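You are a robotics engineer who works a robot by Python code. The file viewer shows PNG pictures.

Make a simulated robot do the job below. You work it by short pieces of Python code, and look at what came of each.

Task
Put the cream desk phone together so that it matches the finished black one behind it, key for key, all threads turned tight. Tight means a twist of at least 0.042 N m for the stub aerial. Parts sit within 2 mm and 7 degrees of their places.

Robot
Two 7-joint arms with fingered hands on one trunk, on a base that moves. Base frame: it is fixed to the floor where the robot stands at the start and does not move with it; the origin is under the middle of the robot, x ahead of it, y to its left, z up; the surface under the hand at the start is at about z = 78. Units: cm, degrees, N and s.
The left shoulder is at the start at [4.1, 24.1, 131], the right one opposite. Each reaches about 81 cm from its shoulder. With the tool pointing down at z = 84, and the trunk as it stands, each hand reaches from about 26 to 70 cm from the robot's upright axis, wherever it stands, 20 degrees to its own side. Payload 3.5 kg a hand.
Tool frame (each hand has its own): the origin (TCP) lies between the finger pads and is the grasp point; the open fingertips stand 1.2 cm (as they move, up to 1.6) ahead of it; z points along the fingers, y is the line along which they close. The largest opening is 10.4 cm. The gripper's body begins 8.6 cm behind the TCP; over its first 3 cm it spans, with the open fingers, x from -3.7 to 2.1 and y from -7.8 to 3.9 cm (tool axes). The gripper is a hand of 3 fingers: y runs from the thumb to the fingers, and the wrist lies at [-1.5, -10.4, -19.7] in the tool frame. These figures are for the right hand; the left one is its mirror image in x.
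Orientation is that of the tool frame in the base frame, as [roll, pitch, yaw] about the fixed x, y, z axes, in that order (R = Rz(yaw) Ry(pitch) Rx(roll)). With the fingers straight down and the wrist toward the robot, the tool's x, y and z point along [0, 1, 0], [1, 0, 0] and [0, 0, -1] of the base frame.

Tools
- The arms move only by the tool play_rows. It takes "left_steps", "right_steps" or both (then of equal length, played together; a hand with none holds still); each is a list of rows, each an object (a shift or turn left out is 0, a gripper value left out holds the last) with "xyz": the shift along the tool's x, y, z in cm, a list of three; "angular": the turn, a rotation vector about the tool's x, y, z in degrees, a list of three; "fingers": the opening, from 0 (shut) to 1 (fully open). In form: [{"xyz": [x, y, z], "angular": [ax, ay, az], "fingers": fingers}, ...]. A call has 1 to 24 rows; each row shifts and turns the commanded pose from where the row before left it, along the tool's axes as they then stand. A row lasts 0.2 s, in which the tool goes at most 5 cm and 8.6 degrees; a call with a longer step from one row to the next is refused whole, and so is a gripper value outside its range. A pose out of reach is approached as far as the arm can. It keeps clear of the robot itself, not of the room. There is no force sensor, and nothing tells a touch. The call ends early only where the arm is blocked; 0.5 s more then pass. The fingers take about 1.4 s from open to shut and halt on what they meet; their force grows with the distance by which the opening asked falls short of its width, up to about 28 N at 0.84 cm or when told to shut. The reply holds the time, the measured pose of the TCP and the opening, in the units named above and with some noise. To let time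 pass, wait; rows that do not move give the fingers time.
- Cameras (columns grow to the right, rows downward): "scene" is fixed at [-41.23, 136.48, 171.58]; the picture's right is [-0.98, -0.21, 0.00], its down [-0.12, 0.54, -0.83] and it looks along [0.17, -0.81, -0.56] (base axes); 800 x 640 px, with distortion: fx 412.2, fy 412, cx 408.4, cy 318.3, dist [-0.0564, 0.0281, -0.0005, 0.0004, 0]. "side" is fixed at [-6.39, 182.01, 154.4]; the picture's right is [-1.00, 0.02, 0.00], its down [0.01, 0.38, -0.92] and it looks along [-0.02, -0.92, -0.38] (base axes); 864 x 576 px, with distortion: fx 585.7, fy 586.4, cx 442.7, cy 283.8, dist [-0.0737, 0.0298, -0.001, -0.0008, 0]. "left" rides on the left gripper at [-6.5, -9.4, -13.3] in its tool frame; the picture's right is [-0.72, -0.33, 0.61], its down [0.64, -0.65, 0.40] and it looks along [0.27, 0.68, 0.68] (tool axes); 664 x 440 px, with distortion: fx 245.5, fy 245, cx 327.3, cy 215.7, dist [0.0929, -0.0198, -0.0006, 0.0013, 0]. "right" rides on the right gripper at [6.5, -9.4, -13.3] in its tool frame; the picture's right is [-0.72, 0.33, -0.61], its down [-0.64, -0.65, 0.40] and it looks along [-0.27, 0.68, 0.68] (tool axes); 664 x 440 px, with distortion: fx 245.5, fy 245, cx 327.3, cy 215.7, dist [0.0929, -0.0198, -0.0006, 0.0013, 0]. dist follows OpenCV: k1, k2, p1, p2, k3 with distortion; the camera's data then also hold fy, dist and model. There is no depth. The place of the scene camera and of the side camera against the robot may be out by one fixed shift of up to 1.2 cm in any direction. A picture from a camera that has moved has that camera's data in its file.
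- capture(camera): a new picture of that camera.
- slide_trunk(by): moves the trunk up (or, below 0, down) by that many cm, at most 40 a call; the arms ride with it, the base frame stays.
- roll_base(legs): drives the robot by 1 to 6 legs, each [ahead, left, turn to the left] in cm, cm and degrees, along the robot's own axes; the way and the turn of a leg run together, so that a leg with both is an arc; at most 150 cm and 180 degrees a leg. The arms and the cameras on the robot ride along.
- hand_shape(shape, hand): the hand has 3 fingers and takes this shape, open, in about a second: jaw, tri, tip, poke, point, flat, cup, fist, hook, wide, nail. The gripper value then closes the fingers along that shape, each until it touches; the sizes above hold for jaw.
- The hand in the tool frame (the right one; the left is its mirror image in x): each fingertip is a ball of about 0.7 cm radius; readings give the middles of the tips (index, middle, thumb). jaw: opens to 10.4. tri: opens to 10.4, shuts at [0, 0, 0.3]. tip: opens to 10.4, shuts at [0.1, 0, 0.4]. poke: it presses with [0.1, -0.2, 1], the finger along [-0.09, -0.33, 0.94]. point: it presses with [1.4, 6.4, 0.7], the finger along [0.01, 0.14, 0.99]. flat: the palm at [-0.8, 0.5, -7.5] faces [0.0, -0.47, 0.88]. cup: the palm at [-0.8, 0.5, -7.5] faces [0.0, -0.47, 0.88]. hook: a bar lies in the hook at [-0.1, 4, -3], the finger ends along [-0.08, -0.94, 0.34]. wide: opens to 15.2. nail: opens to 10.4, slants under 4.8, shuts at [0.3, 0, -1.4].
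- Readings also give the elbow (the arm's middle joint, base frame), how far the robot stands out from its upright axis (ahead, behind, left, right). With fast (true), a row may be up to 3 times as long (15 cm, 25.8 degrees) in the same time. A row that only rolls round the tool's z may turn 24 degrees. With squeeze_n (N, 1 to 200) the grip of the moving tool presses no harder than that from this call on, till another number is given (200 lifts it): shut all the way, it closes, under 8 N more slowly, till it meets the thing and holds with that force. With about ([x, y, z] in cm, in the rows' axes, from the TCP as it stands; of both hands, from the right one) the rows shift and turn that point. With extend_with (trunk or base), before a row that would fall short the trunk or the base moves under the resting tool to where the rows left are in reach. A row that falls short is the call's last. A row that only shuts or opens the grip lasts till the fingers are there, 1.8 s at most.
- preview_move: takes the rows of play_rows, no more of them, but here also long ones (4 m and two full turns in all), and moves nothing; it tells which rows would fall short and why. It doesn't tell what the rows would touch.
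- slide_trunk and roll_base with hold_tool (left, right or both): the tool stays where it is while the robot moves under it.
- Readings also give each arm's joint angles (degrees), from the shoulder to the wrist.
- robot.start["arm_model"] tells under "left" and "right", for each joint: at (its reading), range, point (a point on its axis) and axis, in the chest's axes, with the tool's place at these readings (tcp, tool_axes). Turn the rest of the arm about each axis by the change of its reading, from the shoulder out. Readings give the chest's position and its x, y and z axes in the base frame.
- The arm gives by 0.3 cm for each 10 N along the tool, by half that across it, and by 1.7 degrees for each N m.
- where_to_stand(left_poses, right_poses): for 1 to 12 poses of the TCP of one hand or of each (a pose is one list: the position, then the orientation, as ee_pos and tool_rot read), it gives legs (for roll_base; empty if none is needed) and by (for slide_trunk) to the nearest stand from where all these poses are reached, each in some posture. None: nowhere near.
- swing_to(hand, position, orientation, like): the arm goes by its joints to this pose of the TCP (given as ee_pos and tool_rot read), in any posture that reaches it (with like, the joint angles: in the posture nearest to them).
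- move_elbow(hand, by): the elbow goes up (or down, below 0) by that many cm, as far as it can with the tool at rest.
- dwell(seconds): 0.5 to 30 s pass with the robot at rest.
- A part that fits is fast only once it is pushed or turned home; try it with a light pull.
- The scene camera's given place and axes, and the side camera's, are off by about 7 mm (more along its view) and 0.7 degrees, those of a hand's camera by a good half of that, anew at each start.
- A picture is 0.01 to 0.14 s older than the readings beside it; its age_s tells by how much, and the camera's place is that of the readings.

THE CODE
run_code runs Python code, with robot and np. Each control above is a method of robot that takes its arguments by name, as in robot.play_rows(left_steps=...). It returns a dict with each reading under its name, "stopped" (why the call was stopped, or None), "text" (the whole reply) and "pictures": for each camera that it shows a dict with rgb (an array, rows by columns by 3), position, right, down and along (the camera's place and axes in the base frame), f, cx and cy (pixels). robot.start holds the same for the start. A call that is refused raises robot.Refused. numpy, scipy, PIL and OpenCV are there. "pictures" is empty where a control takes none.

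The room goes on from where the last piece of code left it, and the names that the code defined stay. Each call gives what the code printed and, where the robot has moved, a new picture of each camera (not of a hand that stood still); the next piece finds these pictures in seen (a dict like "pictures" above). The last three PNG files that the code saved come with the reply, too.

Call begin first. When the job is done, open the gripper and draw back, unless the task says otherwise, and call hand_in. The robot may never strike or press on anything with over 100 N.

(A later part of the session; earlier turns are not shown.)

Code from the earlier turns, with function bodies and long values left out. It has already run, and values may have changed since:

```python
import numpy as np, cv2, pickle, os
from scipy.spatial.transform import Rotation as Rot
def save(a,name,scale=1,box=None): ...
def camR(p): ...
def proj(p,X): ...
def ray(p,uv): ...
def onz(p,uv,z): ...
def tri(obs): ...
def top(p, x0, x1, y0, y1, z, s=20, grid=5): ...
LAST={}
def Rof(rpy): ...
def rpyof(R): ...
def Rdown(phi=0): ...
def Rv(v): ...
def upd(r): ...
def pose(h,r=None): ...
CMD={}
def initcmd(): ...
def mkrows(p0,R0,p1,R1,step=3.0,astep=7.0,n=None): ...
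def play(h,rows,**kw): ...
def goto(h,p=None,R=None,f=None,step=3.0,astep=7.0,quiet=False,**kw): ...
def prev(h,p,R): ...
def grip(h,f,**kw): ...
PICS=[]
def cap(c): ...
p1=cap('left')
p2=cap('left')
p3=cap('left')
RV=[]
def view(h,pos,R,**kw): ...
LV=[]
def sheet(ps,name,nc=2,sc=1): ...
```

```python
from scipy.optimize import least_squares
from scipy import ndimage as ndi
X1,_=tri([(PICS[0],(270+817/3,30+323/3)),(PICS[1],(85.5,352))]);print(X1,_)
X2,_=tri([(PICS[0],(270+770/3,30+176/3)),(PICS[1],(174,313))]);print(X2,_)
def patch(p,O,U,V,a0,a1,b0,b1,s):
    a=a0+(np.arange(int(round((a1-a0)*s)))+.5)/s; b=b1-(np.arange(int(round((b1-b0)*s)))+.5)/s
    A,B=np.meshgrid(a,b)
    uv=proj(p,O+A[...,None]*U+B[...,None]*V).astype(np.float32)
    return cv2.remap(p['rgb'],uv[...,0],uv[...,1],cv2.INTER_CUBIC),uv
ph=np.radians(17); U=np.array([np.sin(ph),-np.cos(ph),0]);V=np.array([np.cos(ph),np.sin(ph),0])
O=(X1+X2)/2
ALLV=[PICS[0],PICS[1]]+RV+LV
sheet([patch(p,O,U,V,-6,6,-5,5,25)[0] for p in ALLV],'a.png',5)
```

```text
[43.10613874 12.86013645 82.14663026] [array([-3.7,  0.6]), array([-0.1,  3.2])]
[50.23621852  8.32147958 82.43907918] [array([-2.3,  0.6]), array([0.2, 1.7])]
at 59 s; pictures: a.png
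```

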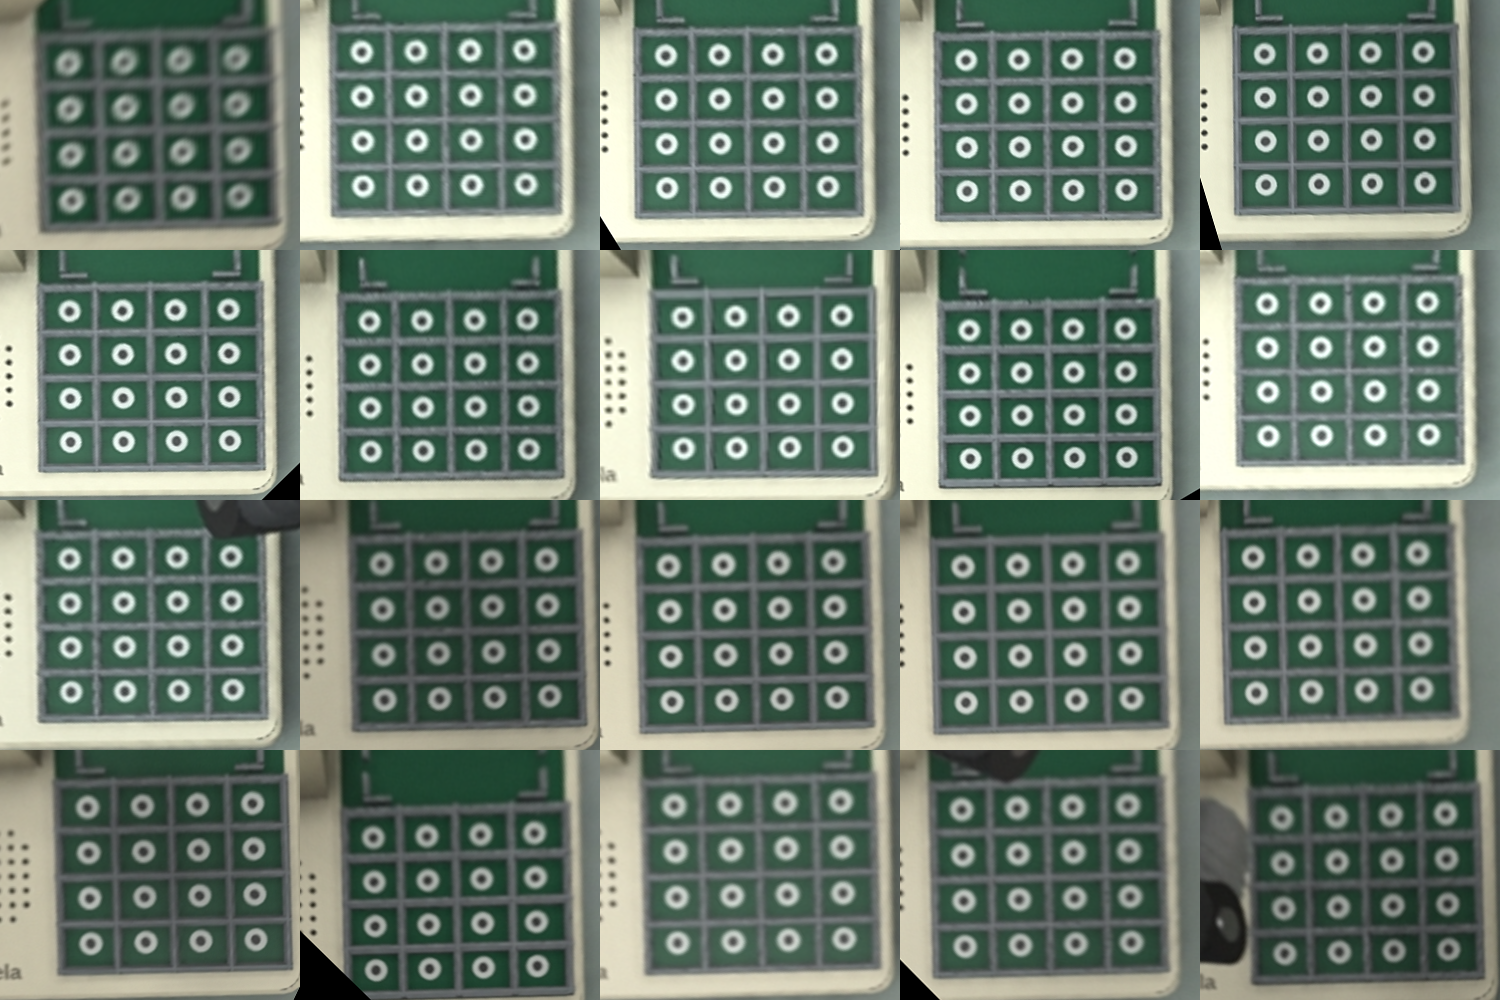

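```python
def findrings(p,O,U,V,s=25):
    im,uv=patch(p,O,U,V,-6,6,-5.5,5.5,s)
    g=im[...,0].astype(np.float32)
    yy,xx=np.mgrid[-17:18,-17:18]; rr=np.hypot(xx,yy)/s
    T=cv2.GaussianBlur(((rr<0.43)&(rr>0.19)).astype(np.float32),(0,0),1.5)
    m=cv2.matchTemplate(g,T,cv2.TM_CCOEFF_NORMED)
    mx=(m==ndi.maximum_filter(m,21))&(m>0.8)
    pts=[]
    for y,x in zip(*np.nonzero(mx)):
        if not(0<y<m.shape[0]-1 and 0<x<m.shape[1]-1): continue
        dx=(m[y,x-1]-m[y,x+1])/(2*(m[y,x-1]-2*m[y,x]+m[y,x+1])); dy=(m[y-1,x]-m[y+1,x])/(2*(m[y-1,x]-2*m[y,x]+m[y+1,x]))
        pts.append((-6+(x+17+dx+.5)/s,5.5-(y+17+dy+.5)/s))
    return np.array(pts)
OBS=[]
for p in ALLV:
    q=findrings(p,O,U,V)
    c=(q.max(0)+q.min(0))/2
    ij=np.round((q-c)/[2.15,1.8]+1.5)-1.5
    uv=proj(p,O+q[:,:1]*U+q[:,1:]*V)
    OBS.append((p,ij,uv)); print(p['id'],len(q),len({tuple(a) for a in ij}),end='; ')
def corr(p,c):
    q=dict(p); R=camR(p); R2=R@Rv(c[3:6])
    q['position']=p['position']+R@c[:3]; q['right'],q['down'],q['along']=R2.T
    return q
def model(x,ij):
    R=Rof([x[4],x[5],x[3]])
    return x[:3]+np.c_[ij[:,1]*x[7],-ij[:,0]*x[6],0*ij[:,0]]@R.T
def res(x):
    out=[]
    for p,ij,uv in OBS:
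        c=x[8:14] if p['cam']=='left' else x[14:20]
        out.append((proj(corr(p,c),model(x,ij))-uv).ravel())
    return np.concatenate(out)
x0=np.r_[O,17,0,0,2.15,1.8,np.zeros(12)]
sol=least_squares(res,x0); x=sol.x
np.set_printoptions(precision=3,suppress=True,linewidth=160)
print();print(x[:8],x[8:14],x[14:20],np.sqrt(np.mean(sol.fun**2)))
for p,ij,uv in OBS:
    c=x[8:14] if p['cam']=='left' else x[14:20]
    e=proj(corr(p,c),model(x,ij))-uv; print(p['id'],p['cam'],e.mean(0),e.std(0))
J=sol.jac; print(np.sqrt(np.diag(np.linalg.inv(J.T@J)))*4*np.sqrt(np.mean(sol.fun**2)))
```

```text
0 16 16; 1 16 16; 9 16 16; 10 16 16; 11 16 16; 12 16 16; 13 16 16; 14 16 16; 15 16 16; 16 16 16; 17 16 16; 18 16 16; 19 16 16; 20 16 16; 21 16 16; 22 16 16; 23 16 16; 24 16 16; 25 16 16; 26 16 16; 
[47.198 10.512 80.952 17.793 -0.026 -0.04   2.244  1.858] [0.14  0.213 1.071 0.18  0.006 0.491] [0.247 0.205 0.026 0.212 0.23  0.034] 0.6346304205878168
0 left [-0.295  0.047] [0.073 0.111]
1 right [-0.054  0.29 ] [0.056 0.086]
9 right [ 0.017 -1.35 ] [0.112 0.083]
10 right [ 0.714 -0.327] [0.2   0.154]
11 right [-0.096  0.628] [0.082 0.077]
12 right [-0.406  0.274] [0.131 0.201]
13 right [-0.301 -0.986] [0.038 0.038]
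14 right [-0.159  0.505] [0.138 0.118]
15 right [ 0.125 -0.32 ] [0.147 0.148]
16 right [-0.432  0.334] [0.094 0.105]
17 right [0.459 1.067] [0.081 0.087]
18 left [-0.436  0.141] [0.058 0.079]
19 left [ 0.784 -0.719] [0.186 0.048]
20 left [-0.576  0.572] [0.168 0.108]
21 left [ 0.398 -0.589] [0.142 0.016]
22 left [-0.096 -0.298] [0.12  0.077]
23 left [-1.451  1.216] [0.246 0.208]
24 left [ 0.487 -0.957] [0.112 0.036]
25 left [0.977 0.66 ] [0.094 0.152]
26 left [ 0.564 -0.333] [0.083 0.044]
[0.029 0.024 0.067 0.286 0.845 1.216 0.014 0.016 0.156 0.125 0.11  0.28  0.324 0.211 0.104 0.117 0.104 0.23  0.199 0.206]
at 59 s; pictures: none, as the robot has not moved
```

```python
for p in ALLV:
    P,R=pose(p['cam'],p['read'])
    M=R.T@camR(p)
    if p['id'] in(0,1): globals()['M0'+p['cam']]=M
    print(p['id'],p['cam'],R.T@(p['position']-P),np.degrees(Rot.from_matrix(globals()['M0'+p['cam']].T@M).as_rotvec()),p['read'][p['cam']+'_joint angles'],p['read']['chest position'],p['age_s'])
```

```text
0 left [ -6.61  -9.51 -13.2 ] [-0. -0. -0.] [-16.6, 39.9, 23.9, 142.9, 41.3, -87.5, 18.9] [2.08, 0.07, 131.02] 0.092
1 right [  6.41  -9.35 -13.15] [-0.  0. -0.] [92.3, 5.1, -87.9, 87.6, 52.2, -87.1, 82.8] [2.08, 0.07, 131.02] 0.088
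9 right [  6.36  -9.34 -13.28] [-0.204  0.048 -0.045] [81.0, 5.4, -95.7, 83.0, 41.2, -76.9, 86.2] [2.08, 0.07, 131.01] 0.096
10 right [  6.463  -9.364 -13.209] [-0.208  0.061  0.015] [75.3, 4.1, -100.9, 74.8, 38.2, -58.1, 73.2] [2.08, 0.07, 131.0] 0.071
11 right [  6.484  -9.541 -13.253] [ 0.029  0.033 -0.112] [70.2, 3.9, -98.6, 82.8, 31.1, -85.3, 103.7] [2.08, 0.07, 131.0] 0.089
12 right [  6.397  -9.39  -13.404] [-0.234  0.027 -0.021] [74.4, -3.2, -100.6, 56.2, 61.3, -37.7, 28.7] [2.07, 0.07, 131.06] 0.086
13 right [  6.385  -9.496 -13.3  ] [-0.249 -0.059  0.038] [70.2, 11.4, -99.4, 92.0, 28.7, -67.0, 80.0] [2.07, 0.07, 131.06] 0.084
14 right [  6.548  -9.514 -13.199] [-0.134  0.162  0.065] [79.0, 5.8, -99.8, 64.0, 95.5, -38.6, -22.2] [2.09, -0.07, 131.07] 0.081
15 right [  6.524  -9.474 -13.247] [-0.141  0.091 -0.057] [48.6, 14.4, -84.0, 93.2, -9.9, -51.6, 70.7] [2.21, -0.01, 131.15] 0.079
16 right [  6.468  -9.306 -13.231] [-0.224  0.093  0.196] [73.5, -8.7, -82.7, 45.5, 61.4, -67.8, 26.0] [2.06, -0.02, 131.12] 0.076
17 right [  6.537  -9.29  -13.388] [-0.064  0.076 -0.097] [61.8, 13.4, -78.1, 75.4, 58.8, -42.4, 38.5] [2.06, -0.01, 131.12] 0.074
18 left [ -6.586  -9.459 -13.25 ] [-0.04   0.138  0.095] [16.6, 12.7, -25.9, 113.5, -8.1, -92.7, 42.0] [2.14, -0.07, 131.19] 0.088
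19 left [ -6.52   -9.387 -13.267] [-0.083 -0.022  0.073] [23.2, 19.8, -27.9, 100.2, 17.4, -72.3, 16.2] [2.15, -0.07, 131.19] 0.086
20 left [ -6.604  -9.239 -13.305] [-0.066 -0.024  0.087] [33.9, 19.2, -35.1, 89.9, 39.7, -68.2, -11.5] [2.14, -0.06, 131.19] 0.067
21 left [ -6.295  -9.302 -13.292] [0.093 0.192 0.023] [41.1, 19.3, -39.1, 81.9, 61.6, -73.5, -42.7] [2.15, -0.07, 131.19] 0.065
22 left [ -6.589  -9.447 -13.277] [ 0.08  -0.08   0.117] [23.5, 8.7, -32.0, 100.5, -17.4, -99.7, 65.4] [2.15, -0.07, 131.19] 0.094
23 left [ -6.705  -9.401 -13.184] [-0.158 -0.099  0.007] [15.6, 31.6, -45.4, 113.4, -14.7, -52.8, 53.6] [2.16, -0.07, 131.18] 0.092
24 left [ -6.491  -9.375 -13.275] [ 0.07  -0.005  0.153] [49.5, 18.4, -44.7, 80.9, 35.2, -89.5, 27.8] [2.14, -0.06, 131.18] 0.089
25 left [ -6.488  -9.395 -13.327] [-0.03   0.139  0.078] [26.9, 29.5, -31.7, 98.7, 42.7, -59.4, 30.3] [2.15, -0.07, 131.23] 0.087
26 left [ -6.392  -9.345 -13.209] [ 0.078 -0.11   0.162] [20.6, 14.6, -44.0, 102.9, -9.8, -86.8, 60.8] [2.14, -0.06, 131.23] 0.085
at 59 s; pictures: none, as the robot has not moved
```

```python
MOUNT0={'left':(np.array([-6.5,-9.4,-13.3]),M0left),'right':(np.array([6.5,-9.4,-13.3]),M0right)}
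def fromread(p):
    P,R=pose(p['cam'],p['read']); t,M=MOUNT0[p['cam']]
    q=dict(p); q['position']=P+R@t; q['right'],q['down'],q['along']=(R@M).T
    return q
def fromcmd(p):
    if 'cmd' not in p: return fromread(p)
    P,R=p['cmd'][p['cam']]; t,M=MOUNT0[p['cam']]
    q=dict(p); q['position']=P+R@t; q['right'],q['down'],q['along']=(R@M).T
    return q
for fn in (fromread,fromcmd):
    OB=[(fn(p),ij,uv) for p,ij,uv in OBS]
    def res2(x):
        return np.concatenate([(proj(corr(p,x[8:14] if p['cam']=='left' else x[14:20]),model(x,ij))-uv).ravel() for p,ij,uv in OB])
    sol2=least_squares(res2,x0); x2=sol2.x
    print(x2[:8],x2[8:14],x2[14:20],np.sqrt(np.mean(sol2.fun**2)))
    for p,ij,uv in OB:
        e=proj(corr(p,x2[8:14] if p['cam']=='left' else x2[14:20]),model(x2,ij))-uv; print(p['id'],p['cam'],e.mean(0),e.std(0))
```

```text
[47.161 10.591 81.16  18.303 -0.046  0.244  2.239  1.85 ] [-0.389 -0.014  1.219 -0.481  1.002  0.197] [ 0.245  0.342 -0.036  0.796  0.123 -0.476] 0.7381771982561397
0 left [-0.097  0.047] [0.109 0.223]
1 right [-0.627  0.217] [0.071 0.054]
9 right [ 0.782 -0.862] [0.04  0.148]
10 right [ 0.872 -0.788] [0.221 0.238]
11 right [-1.889  1.124] [0.479 0.192]
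12 right [0.671 0.236] [0.078 0.188]
13 right [0.182 0.41 ] [0.046 0.201]
14 right [-0.054  0.758] [0.054 0.098]
15 right [-0.493 -0.94 ] [0.096 0.297]
16 right [0.399 0.224] [0.139 0.118]
17 right [ 0.386 -0.115] [0.059 0.086]
18 left [1.09  1.002] [0.198 0.137]
19 left [1.27  0.439] [0.284 0.119]
20 left [-0.654 -0.837] [0.101 0.23 ]
21 left [-0.854 -0.556] [0.072 0.127]
22 left [-0.367 -0.454] [0.279 0.24 ]
23 left [0.011 0.35 ] [0.422 0.119]
24 left [-0.282 -0.534] [0.119 0.092]
25 left [0.981 0.518] [0.275 0.188]
26 left [-1.156  0.097] [0.105 0.111]
[47.187 10.715 81.119 17.995 -0.016 -0.276  2.242  1.851] [ 0.34   0.28   0.914  0.367 -0.434  0.764] [ 0.558  0.168  0.105  0.37  -0.294 -0.066] 0.5311257351870714
0 left [-0.168 -0.069] [0.066 0.104]
1 right [-0.154 -0.208] [0.057 0.074]
9 right [-0.081  0.379] [0.065 0.069]
10 right [0.636 0.082] [0.174 0.129]
11 right [-0.23   0.188] [0.08  0.083]
12 right [0.144 0.471] [0.168 0.162]
13 right [-0.223 -0.538] [0.075 0.033]
14 right [0.618 0.467] [0.13  0.069]
15 right [-0.65  -0.649] [0.176 0.213]
16 right [-0.184 -0.337] [0.063 0.029]
17 right [0.163 0.125] [0.055 0.103]
18 left [-0.254  0.527] [0.095 0.093]
19 left [-0.057 -0.128] [0.067 0.175]
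20 left [0.508 0.786] [0.203 0.269]
21 left [-1.457 -1.045] [0.23  0.129]
22 left [-0.007 -0.777] [0.189 0.249]
23 left [0.224 0.911] [0.207 0.253]
24 left [0.783 0.603] [0.14  0.131]
25 left [ 0.409 -0.665] [0.014 0.089]
26 left [ 0.03  -0.163] [0.019 0.116]
at 59 s; pictures: none, as the robot has not moved
```

```python
def blend(p,w):
    qs=[p,fromread(p),fromcmd(p)]
    wp=np.array([w[0],w[1],1-w[0]-w[1]]); wr=np.array([w[2],w[3],1-w[2]-w[3]])
    q=dict(p); q['position']=sum(a*b['position'] for a,b in zip(wp,qs))
    R0=camR(qs[2]); rv=sum(a*Rot.from_matrix(R0.T@camR(b)).as_rotvec() for a,b in zip(wr,qs))
    q['right'],q['down'],q['along']=(R0@Rot.from_rotvec(rv).as_matrix()).T
    return q
def res3(x):
    return np.concatenate([(proj(corr(blend(p,x[20:24]),x[8:14] if p['cam']=='left' else x[14:20]),model(x,ij))-uv).ravel() for p,ij,uv in OBS])
sol3=least_squares(res3,np.r_[x,.3,.3,.3,.3]); x3=sol3.x
print(x3[:8],x3[8:14],x3[14:20],x3[20:],np.sqrt(np.mean(sol3.fun**2)))
J=sol3.jac; print(np.sqrt(np.diag(np.linalg.inv(J.T@J)))*4*np.sqrt(np.mean(sol3.fun**2)))
# free pose per view: is the lens model right?
for p,ij,uv in OBS:
    f=lambda c:(proj(corr(p,c),model(x3,ij))-uv).ravel()
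    so=least_squares(f,np.zeros(6)); print(p['id'],so.x,np.sqrt(np.mean(so.fun**2)).round(3))
```

```text
[47.172 10.648 81.051 18.019 -0.027 -0.078  2.242  1.853] [ 0.193  0.21   1.008  0.111 -0.074  0.556] [ 0.391  0.175  0.086  0.367 -0.101 -0.183] [0.221 0.123 0.537 0.155] 0.3599340152066853
[0.017 0.021 0.042 0.167 0.48  0.691 0.008 0.009 0.104 0.074 0.066 0.171 0.211 0.127 0.066 0.07  0.06  0.137 0.121 0.124 0.087 0.079 0.17  0.156]
0 [ 0.083  0.082  0.98   0.014 -0.163  0.641] 0.043
1 [ 0.257  0.243 -0.118  0.515  0.079 -0.105] 0.018
9 [ 0.257 -0.008  0.008  0.443 -0.084 -0.248] 0.02
10 [ 0.32   0.157  0.054  0.572 -0.104 -0.157] 0.017
11 [ 0.303  0.224  0.025  0.381 -0.192 -0.042] 0.018
12 [ 0.218  0.191  0.036  0.631  0.026 -0.204] 0.031
13 [ 0.335  0.082  0.012  0.502 -0.138 -0.045] 0.016
14 [ 0.39   0.113  0.04   0.411 -0.043 -0.336] 0.017
15 [ 0.299  0.07   0.089  0.416 -0.125 -0.182] 0.023
16 [ 0.309  0.305 -0.016  0.71  -0.094 -0.144] 0.02
17 [ 0.248  0.265  0.11   0.371  0.001 -0.173] 0.023
18 [-0.052  0.244  1.051  0.081 -0.027  0.416] 0.02
19 [ 0.091  0.198  0.978  0.099 -0.061  0.518] 0.02
20 [ 0.104  0.257  1.021 -0.058 -0.105  0.632] 0.018
21 [ 0.187  0.047  0.958 -0.186 -0.023  0.656] 0.018
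22 [-0.072  0.188  1.17   0.069  0.158  0.392] 0.026
23 [-0.145  0.276  1.057  0.013  0.064  0.523] 0.018
24 [ 0.129  0.158  1.002  0.042 -0.093  0.51 ] 0.016
25 [ 0.153  0.189  1.012 -0.05  -0.05   0.601] 0.014
26 [ 0.044  0.166  1.055  0.018 -0.054  0.445] 0.026
at 59 s; pictures: none, as the robot has not moved
```

```python
CAL={'left':x3[8:14].copy(),'right':x3[14:20].copy()}; WB=x3[20:24].copy()
def cal(p,w=None):
    return corr(blend(p,WB if w is None else w),CAL[p['cam']])
def toolcam(p):
    # the camera in its own tool frame
    t,M=MOUNT0[p['cam']]; q=dict(p); q['position']=t.copy(); q['right'],q['down'],q['along']=M.T
    return corr(q,CAL[p['cam']])
GO=x3[:3].copy(); GPH=x3[3]; PU,PV=x3[6],x3[7]
GU=np.array([np.sin(np.radians(GPH)),-np.cos(np.radians(GPH)),0]);GV=np.array([np.cos(np.radians(GPH)),np.sin(np.radians(GPH)),0]);Z=np.array([0,0,1.])
GX=np.r_[GO,GPH,0,0,PU,PV]
def pnp(p):
    q=cal(p); pts=findrings(q,GO,GU,GV)
    ij=np.round(pts/[PU,PV]+1.5)-1.5
    ok=(np.abs(ij).max(1)<2)&(np.abs(pts-ij*[PU,PV]).max(1)<0.45); pts=pts[ok]; ij=ij[ok]
    uv=proj(q,GO+pts[:,:1]*GU+pts[:,1:]*GV)
    so=least_squares(lambda c:np.r_[(proj(corr(q,c),model(GX,ij))-uv).ravel()/0.05,c[:3]/0.1,c[3:]/0.15],np.zeros(6))
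    return corr(q,so.x)
def circ(im,q,X,r,sc,box,col=(255,0,0)):
    d=X-q['position']; d/=np.linalg.norm(d); a=np.cross(d,[0.3,0.5,0.8]); a/=np.linalg.norm(a); b=np.cross(d,a)
    t=np.linspace(0,2*np.pi,40)[:,None]
    poly(im,q,X+r*(np.cos(t)*a+np.sin(t)*b),sc,box,col)
def poly(im,q,X,sc,box,col=(255,0,0),closed=True):
    uv=(proj(q,np.array(X))+.5-np.array(box[:2]))*sc-.5
    cv2.polylines(im,[np.round(uv*16).astype(np.int32)],closed,col,1,cv2.LINE_AA,4)
def crop(p,box,sc): return cv2.resize(p['rgb'][box[1]:box[3],box[0]:box[2]],None,fx=sc,fy=sc,interpolation=cv2.INTER_CUBIC)
ims=[]
for p in (PICS[19],PICS[12]):
    box=(270,190,390,350); im=crop(p,box,6); q=toolcam(p)
    for X in p['read'][p['cam']+'_fingertips']: circ(im,q,np.array(X),0.7,6,box)
    ims.append(im); print(p['read'][p['cam']+'_fingertips'],q['position'])
sheet(ims,'a.png')
sheet([patch(pnp(PICS[i]),GO,GU,GV,-6,6,-5,11,55)[0] for i in (12,15)],'b.png')
sheet([patch(pnp(PICS[i]),GO,GU,GV,-6,6,-5,11,55)[0] for i in (11,22)],'c.png')
```

```text
[[-0.29, 1.82, -1.27], [0.89, -0.36, -4.64], [-0.23, -1.82, -1.59]] [ -6.234  -8.91  -12.413]
[[0.21, 1.42, -1.41], [-0.93, -0.38, -4.72], [0.17, -1.64, -1.5]] [  6.083  -9.327 -13.41 ]
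at 59 s; pictures: a.png, b.png, c.png
```

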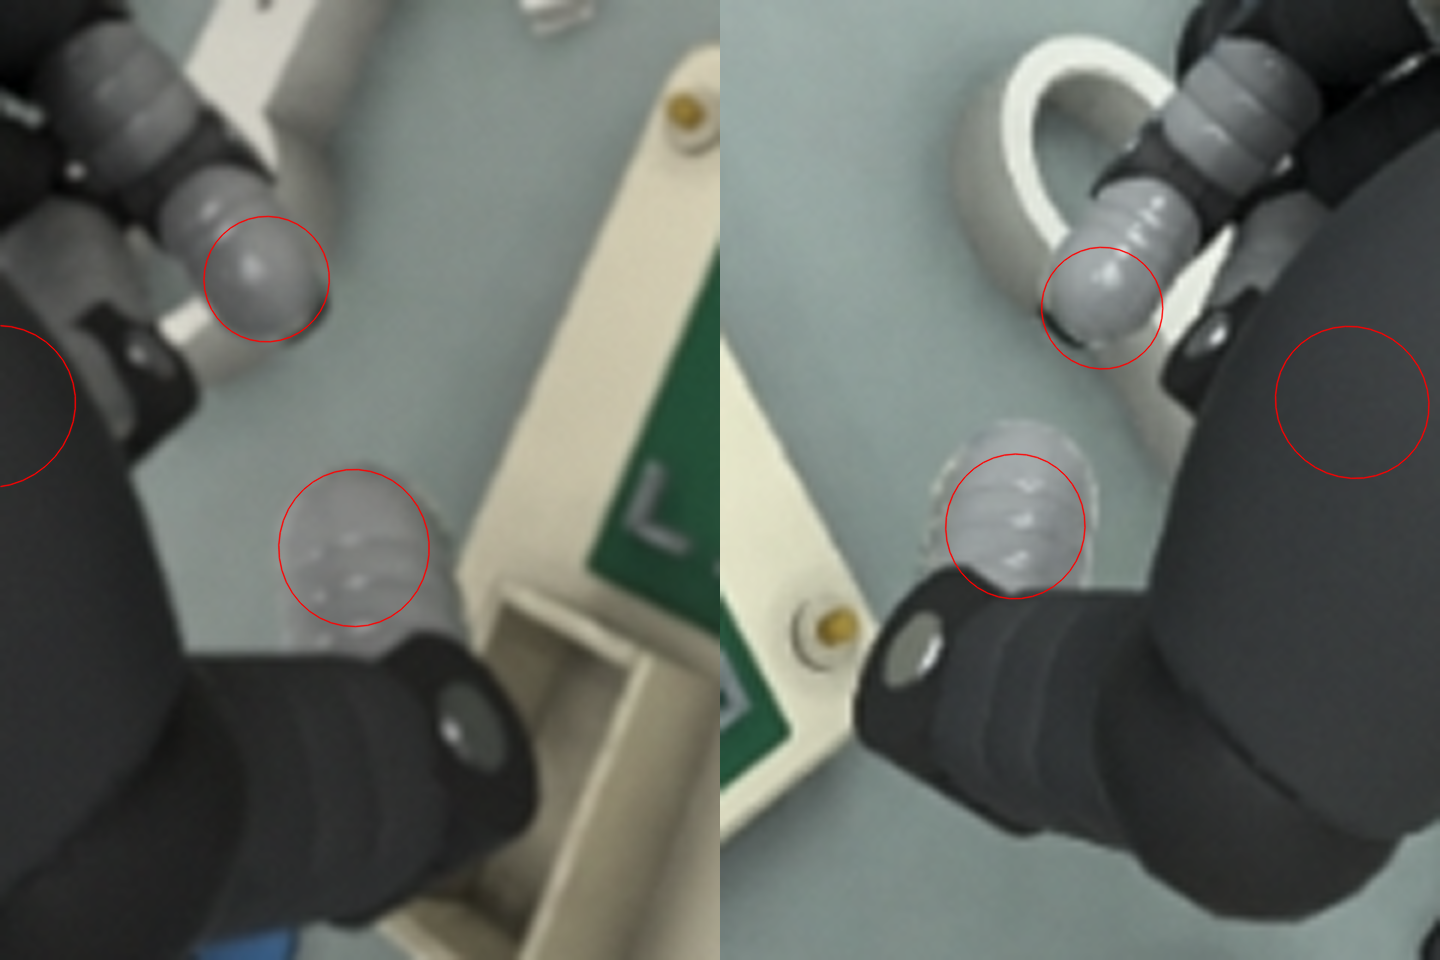

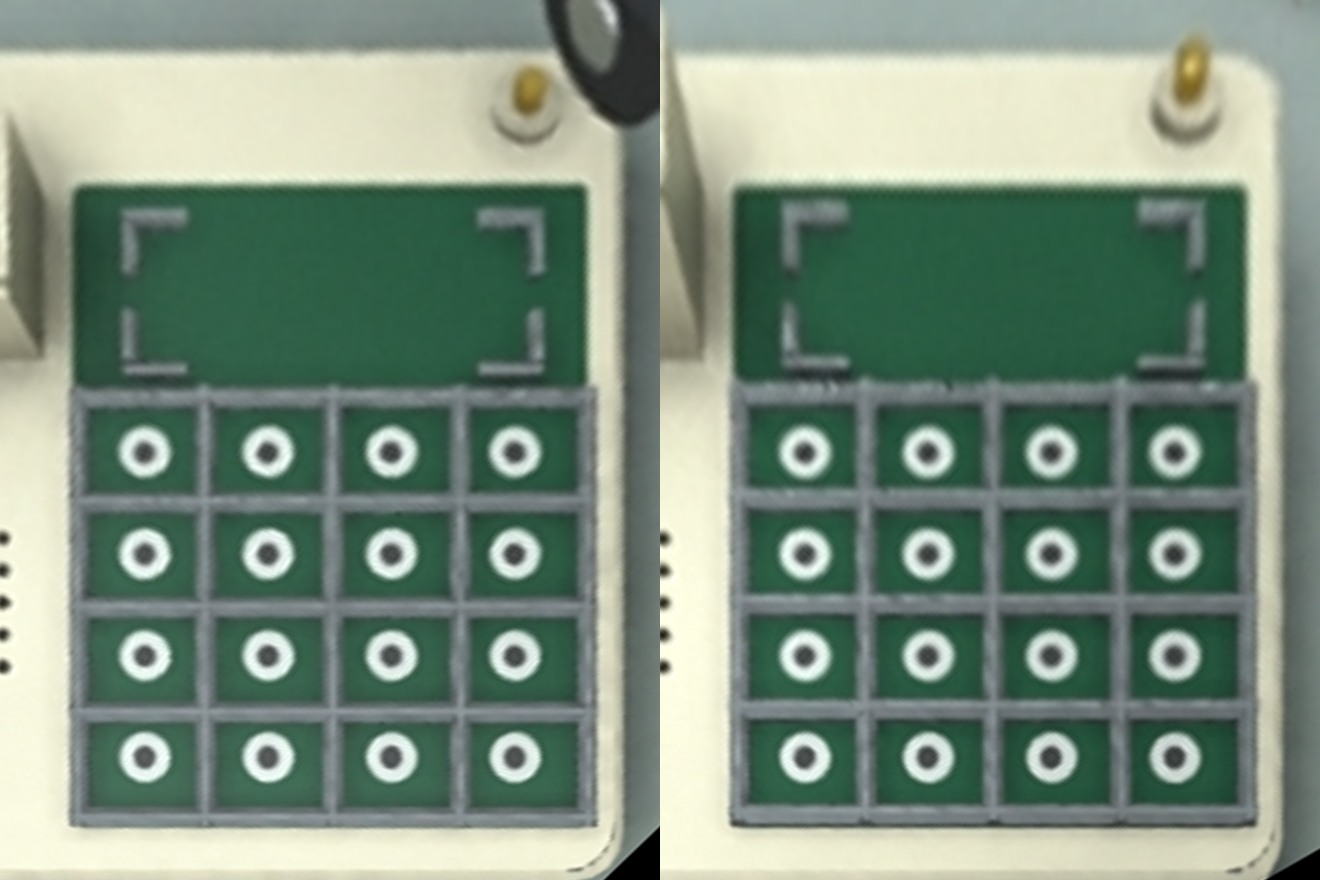

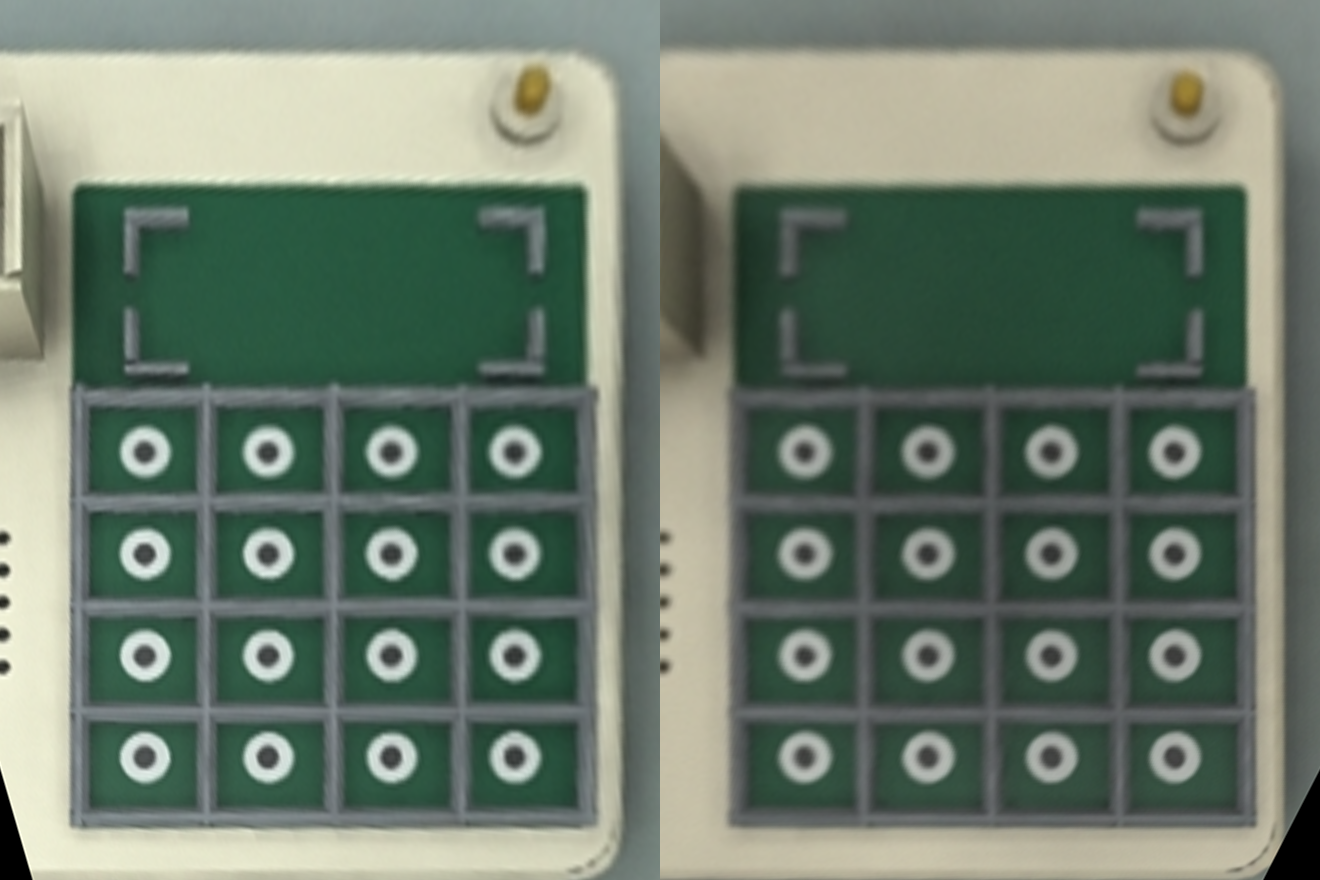

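```python
TC={'left':toolcam(PICS[19]),'right':toolcam(PICS[12])}
def lookpose(h,campos,target,px,roll):
    q=TC[h]; d=ray(q,px); w=np.array(target,float)-campos; w/=np.linalg.norm(w)
    R0=Rot.align_vectors([w,[0,0,-1]],[d,[0,0,1]],weights=[1000,1])[0].as_matrix()
    R=Rv(w*roll)@R0
    return np.array(campos,float)-R@q['position'],R
goto('left',[44,16,98],Rdown(17))
for roll in(-60,-30,0,30,60):
    P,R=lookpose('right',np.array([48,-3,101.]),[44,16,99],(150,200),roll)
    print(roll,P,rpyof(R),'wrist',P+R@[-1.5,-10.4,-19.7],prev('right',P,R))
```

```text
left at [44.12 15.95 97.97] err [ 0.12 -0.05 -0.03] [-0.1 -0.1 -0.2] gap 2.1 t 60.1
-60 [ 51.182  12.986 107.178] [113.035  34.186 179.914] wrist [ 53.436  -9.216 106.48 ] every row is in reach
right fingertips at the last pose, as now bent (base frame): [[50.0, 12.3, 108.5], [51.2, 8.5, 108.8], [51.6, 11.0, 106.3]]
-30 [ 54.19   13.176 102.968] [119.754   5.006 179.099] wrist [ 55.268  -9.108 103.843] right hand would fall short: row 8 (row 8: the arm is stretched; short by 1.0 cm and 3.0 degrees; the last pose is in reach with the trunk moved by -10.0 cm; with extend_with the robot looks for a place from which the rows are in reach)
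right fingertips at the last pose, as now bent (base frame): [[53.8, 12.7, 104.9], [55.0, 8.9, 105.0], [54.1, 11.1, 102.2]]
0 [54.755 12.755 97.838] [127.51  -23.859 174.64 ] wrist [ 55.578  -9.378 100.657] right hand would fall short: row 8 (row 8: the arm is stretched; short by 2.2 cm and 6.0 degrees; the last pose is in reach with the trunk moved by -15.0 cm; with extend_with the robot looks for a place from which the rows are in reach)
right fingertips at the last pose, as now bent (base frame): [[55.4, 12.5, 99.8], [56.4, 8.6, 99.8], [54.3, 10.6, 97.5]]
30 [52.726 11.836 93.164] [142.421 -51.404 162.089] wrist [54.281 -9.955 97.774] right hand would fall short: row 8 (row 8: the arm is stretched; short by 2.5 cm and 5.0 degrees; the last pose is in reach with the trunk moved by -15.0 cm; with extend_with the robot looks for a place from which the rows are in reach)
right fingertips at the last pose, as now bent (base frame): [[54.3, 11.7, 94.6], [55.0, 7.8, 94.6], [52.2, 9.7, 93.4]]
60 [48.647 10.665 90.198] [-166.492  -70.556  113.007] wrist [ 51.725 -10.683  95.968] right hand would fall short: row 8 (row 8: the arm is stretched; short by 1.7 cm and 4.0 degrees; the last pose is in reach with the trunk moved by -10.0 cm; with extend_with the robot looks for a place from which the rows are in reach)
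right fingertips at the last pose, as now bent (base frame): [[50.8, 10.5, 90.8], [51.3, 6.6, 90.9], [48.3, 8.6, 90.9]]
at 60 s; pictures: scene, left, side
```

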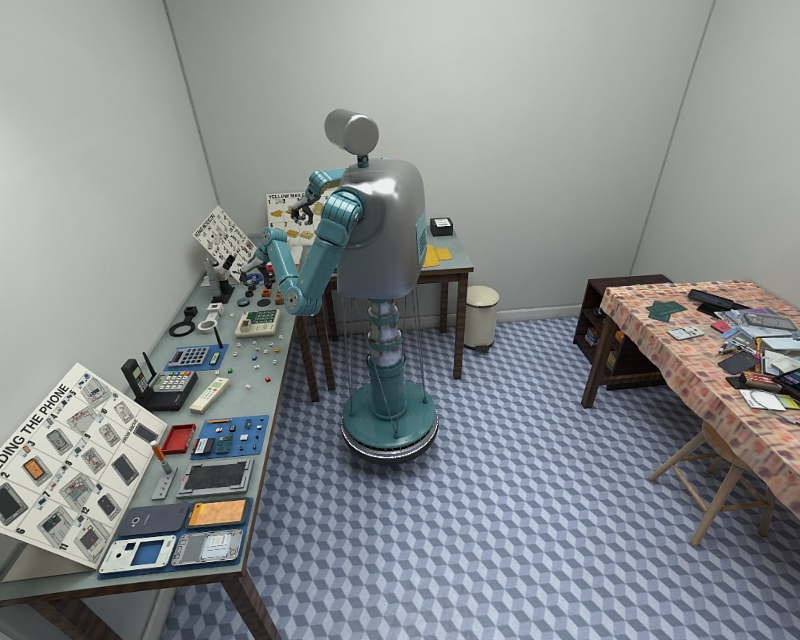

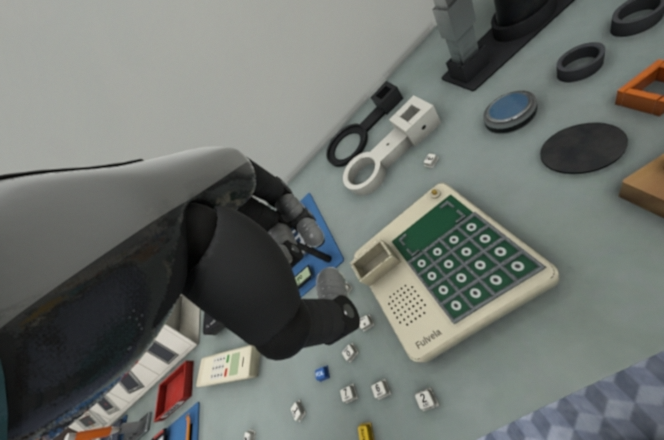

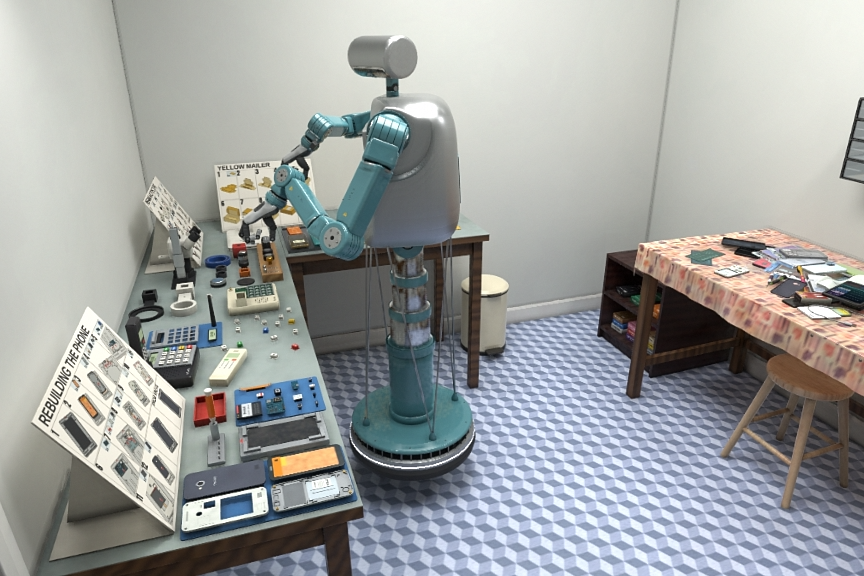

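```python
goto('left',[40,18,106],Rdown(0))
P,R=lookpose('right',np.array([39.5,-1,107.]),[40,18,107],(130,200),15)
print(P,rpyof(R),prev('right',P,R))
goto('right',P+[0,-6,0],R); goto('right',P,R)
HV=[]
for f in (0.3,0.2,0.1,0.0):
    r=grip('left',f); r=upd(robot.dwell(seconds=0.5)); p=cap('right'); HV.append(p); print(f,r['left_finger_gap'],r['left_fingertips'])
def sideview(p,h='left',s=55,xo=-0.2,ext=(-5,5,-2,6)):
    P,R=p['cmd'][h]
    im=patch(cal(p),P+R@[xo,0,0],R[:,1],-R[:,2],*ext,s)[0]
    for a in range(int(ext[0]),int(ext[1])+1):
        for b in range(int(ext[2]),int(ext[3])+1): cv2.drawMarker(im,(int((a-ext[0])*s),int((ext[3]-b)*s)),(255,0,0) if a or b else (0,0,255),0,5 if a or b else 15,1)
    return im
sheet([sideview(p) for p in HV],'a.png')
```

```text
left at [ 40.    17.95 106.03] err [ 0.   -0.05  0.03] [ 0.2 -0.2 -0.2] gap 2.1 t 61.5
[ 49.201  12.584 101.978] [128.499 -44.659 156.887] every row is in reach
right fingertips at the last pose, as now bent (base frame): [[50.4, 11.9, 103.6], [50.1, 8.0, 103.1], [48.1, 10.7, 101.8]]
right at [ 49.18   6.58 101.73] err [-0.02 -0.   -0.25] [0.  0.  0.2] gap 1.63 t 64.3
right at [ 49.43  12.58 101.93] err [ 0.23 -0.   -0.05] [-0.   0.2  0.2] gap 1.63 t 65.2
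0.3 3.13 [[-0.2, 2.31, -1.3], [0.89, -0.36, -4.64], [-0.21, -2.32, -1.53]]
0.2 2.05 [[-0.31, 1.85, -1.28], [0.91, -0.43, -4.86], [-0.2, -1.88, -1.45]]
0.1 0.95 [[-0.2, 1.14, -1.31], [0.84, -0.42, -4.69], [-0.3, -1.34, -1.53]]
0.0 0.0 [[-0.41, 0.43, -1.38], [0.88, -0.41, -5.39], [-0.16, -0.57, -1.5]]
at 72 s; pictures: scene, right, left, side, a.png
```

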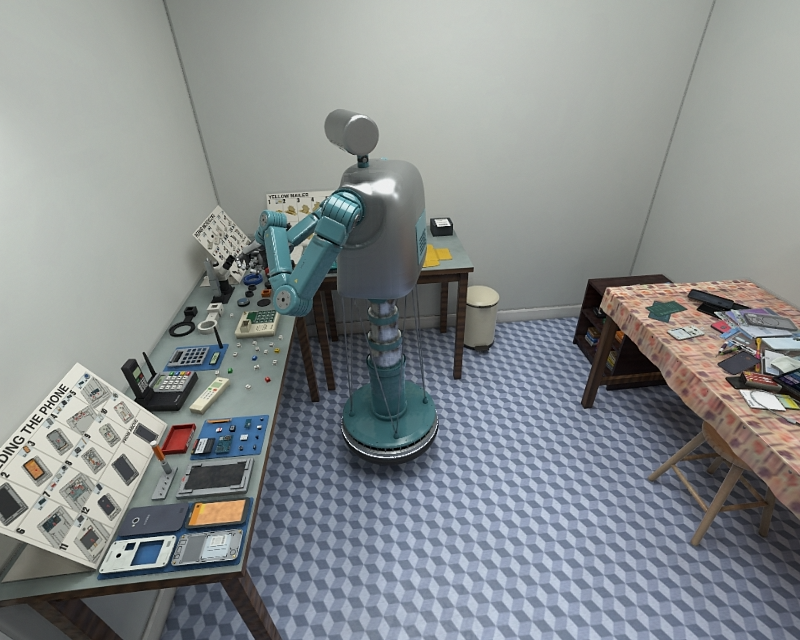

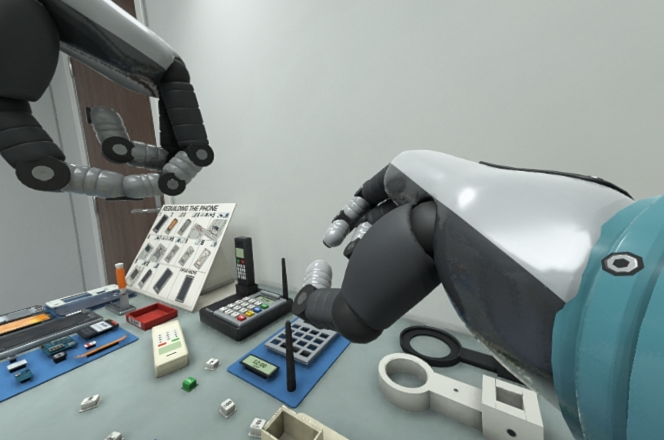

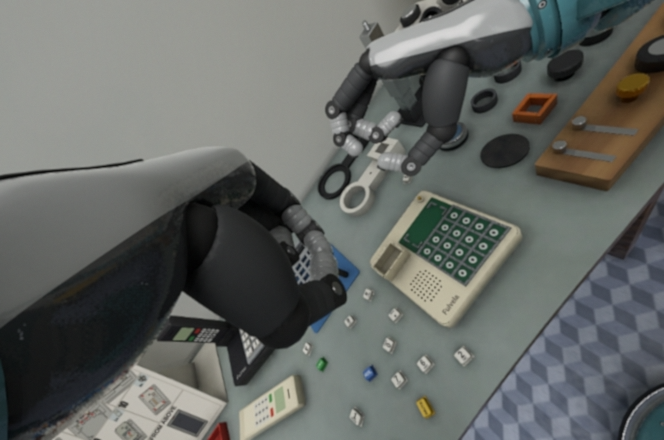

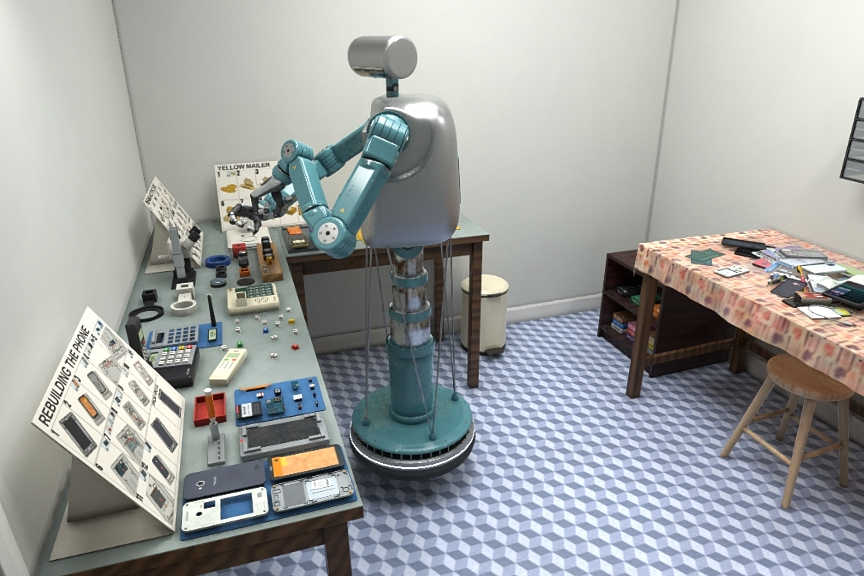

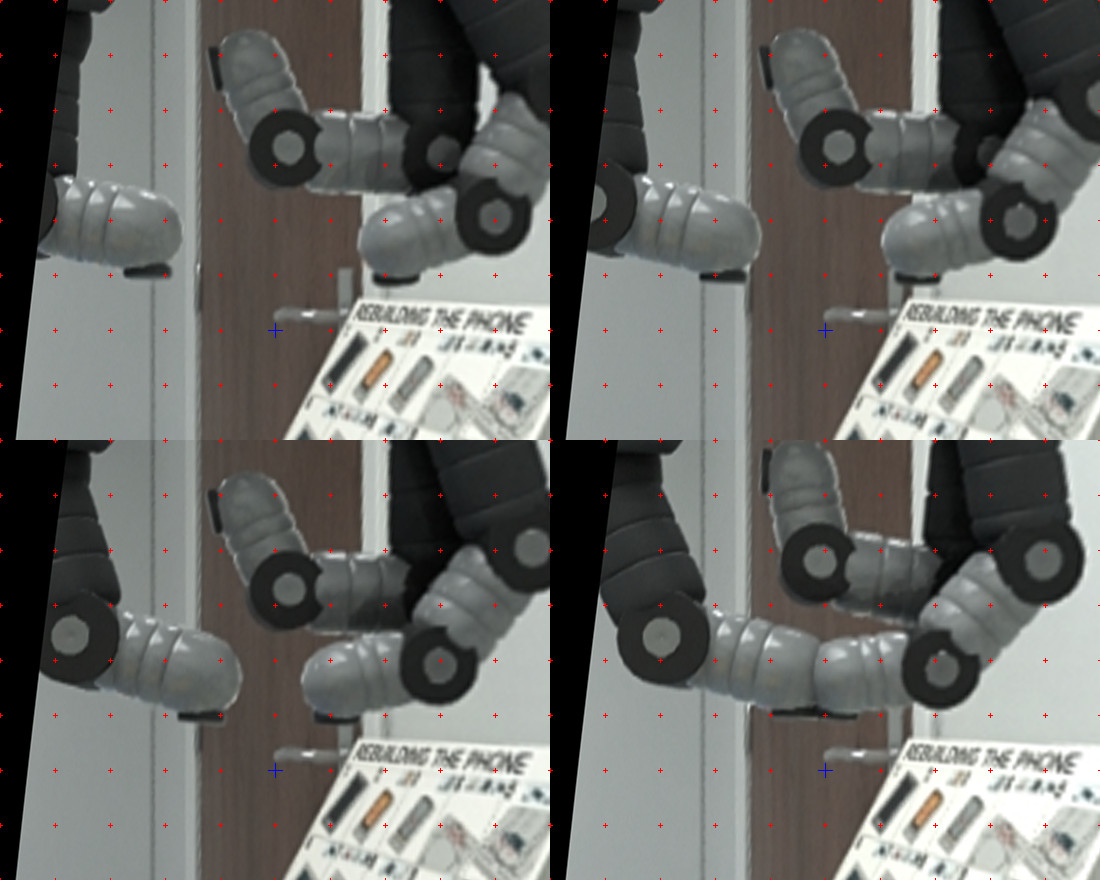

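```python
HV2=[]
for sh in('tip','jaw'):
    upd(robot.hand_shape(shape=sh,hand='left'))
    for f in (0.2,0.11):
        r=grip('left',f); r=upd(robot.dwell(seconds=0.5)); p=cap('right'); HV2.append(p); print(sh,f,r['left_finger_gap'],r['left_fingertips'])
sheet([sideview(p) for p in HV2],'a.png')
upd(robot.hand_shape(shape='nail',hand='left')); r=grip('left',0.1); print(r['left_fingertips'])
R=Rdown(0)@Rv([0,-45,0]); print(R[:,2],prev('left',[40,16,112],R))
```

```text
tip 0.2 1.87 [[-0.05, 1.68, 0.42], [0.87, -0.43, -4.63], [-0.03, -1.8, 0.24]]
tip 0.11 1.12 [[-0.13, 1.18, 0.33], [0.9, -0.35, -4.73], [-0.05, -1.34, 0.35]]
jaw 0.2 2.13 [[-0.67, 1.81, 0.43], [1.03, 1.8, 0.42], [0.0, -1.8, 0.27]]
jaw 0.11 1.07 [[-0.62, 1.31, 0.4], [1.09, 1.29, 0.39], [0.02, -1.42, 0.33]]
[[-0.32, 1.16, -1.46], [0.92, -0.38, -4.68], [-0.29, -1.27, -1.54]]
[-0.    -0.707 -0.707] every row is in reach
left fingertips at the last pose, as now bent (base frame): [[41.1, 16.6, 113.2], [39.6, 19.8, 114.7], [38.6, 16.7, 113.3]]
at 85 s; pictures: scene, left, side, a.png
```

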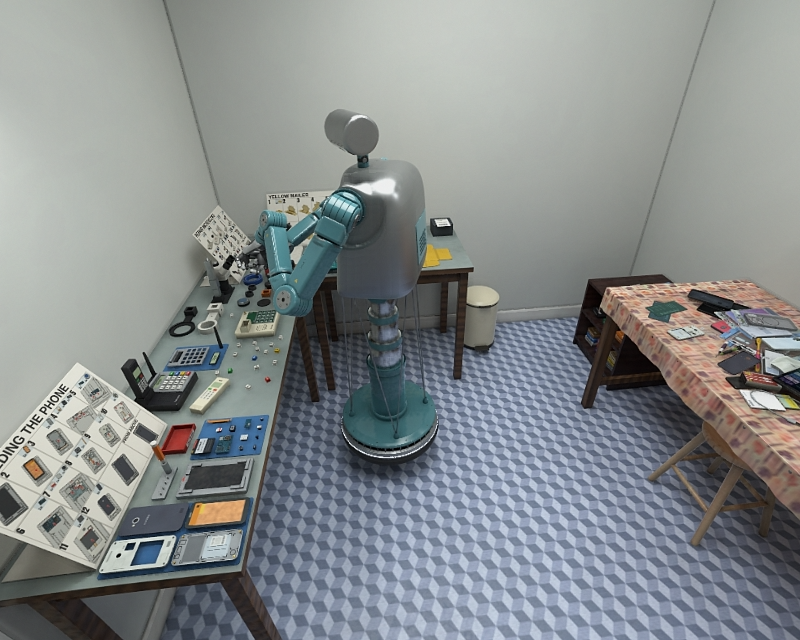

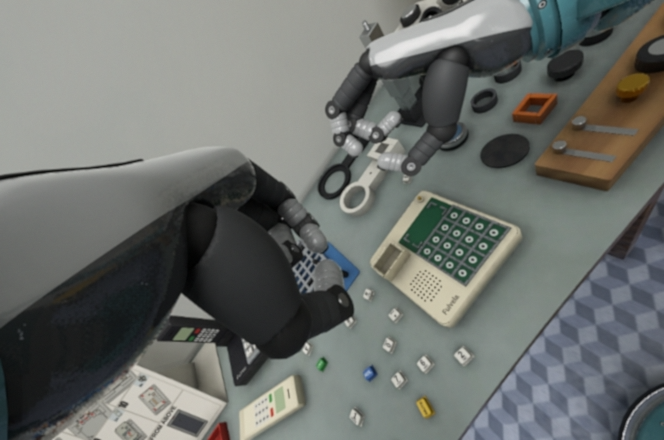

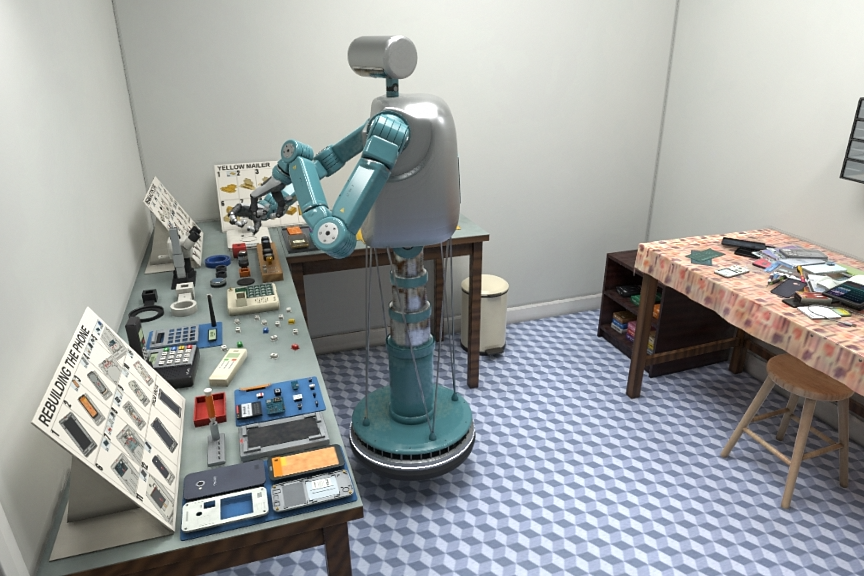

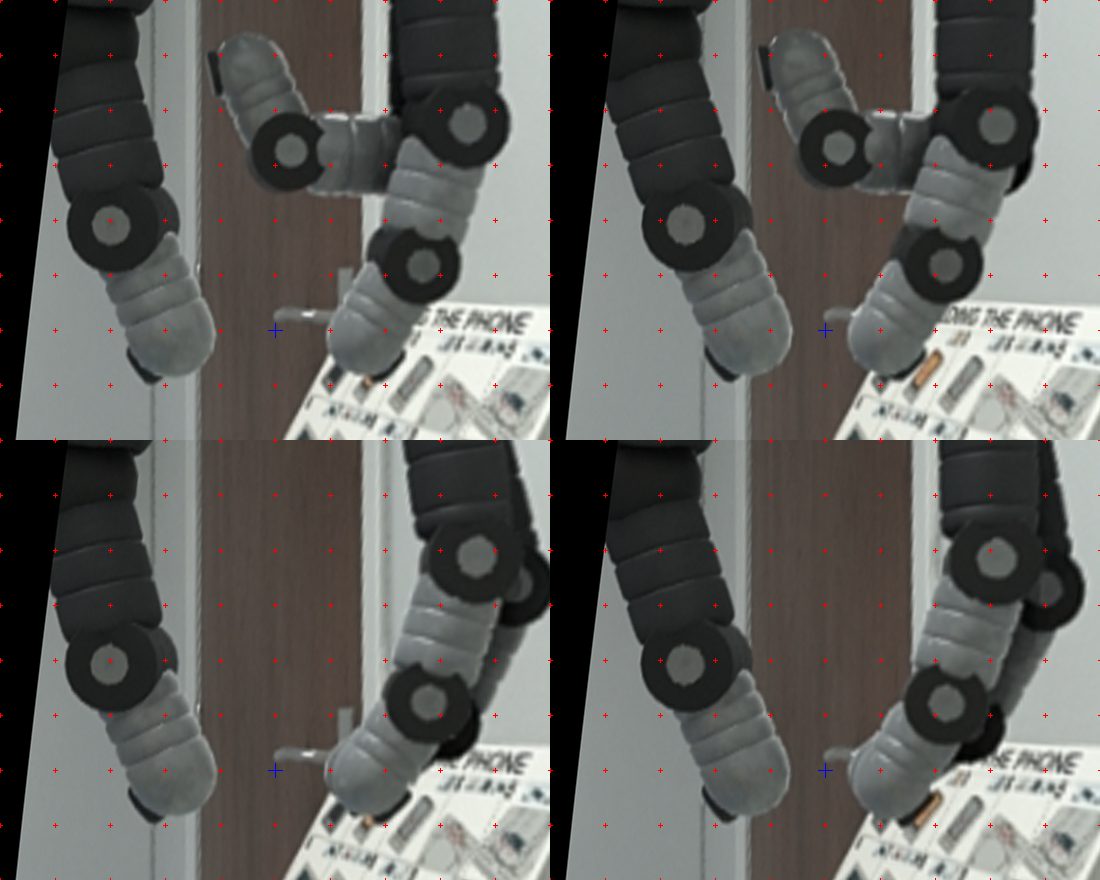

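```python
goto('left',[40,15,112],R); upd(robot.dwell(seconds=0.5)); p=cap('right'); pb=p
P,R=CMD['left']
im=patch(cal(p),P+R@[0,0,-0.8],R[:,1],-R[:,0],-4,4,-2.5,2.5,120)[0]
for a in range(-4,5):
    for b in range(-2,3): cv2.drawMarker(im,(int((a+4)*120),int((2.5-b)*120)),(255,0,0),0,7,1)
save(im,'a.png'); print(R.T@(cal(p)['position']-P), LAST['left_fingertips'])
```

```text
left at [ 40.05  14.92 112.09] err [ 0.05 -0.08  0.09] [-0.2  0.  -0.2] gap 0.98 t 87.0
[-7.766 -0.444 14.877] [[-0.25, 1.15, -1.33], [0.92, -0.38, -4.68], [-0.29, -1.27, -1.54]]
at 87 s; pictures: scene, left, side, a.png
```

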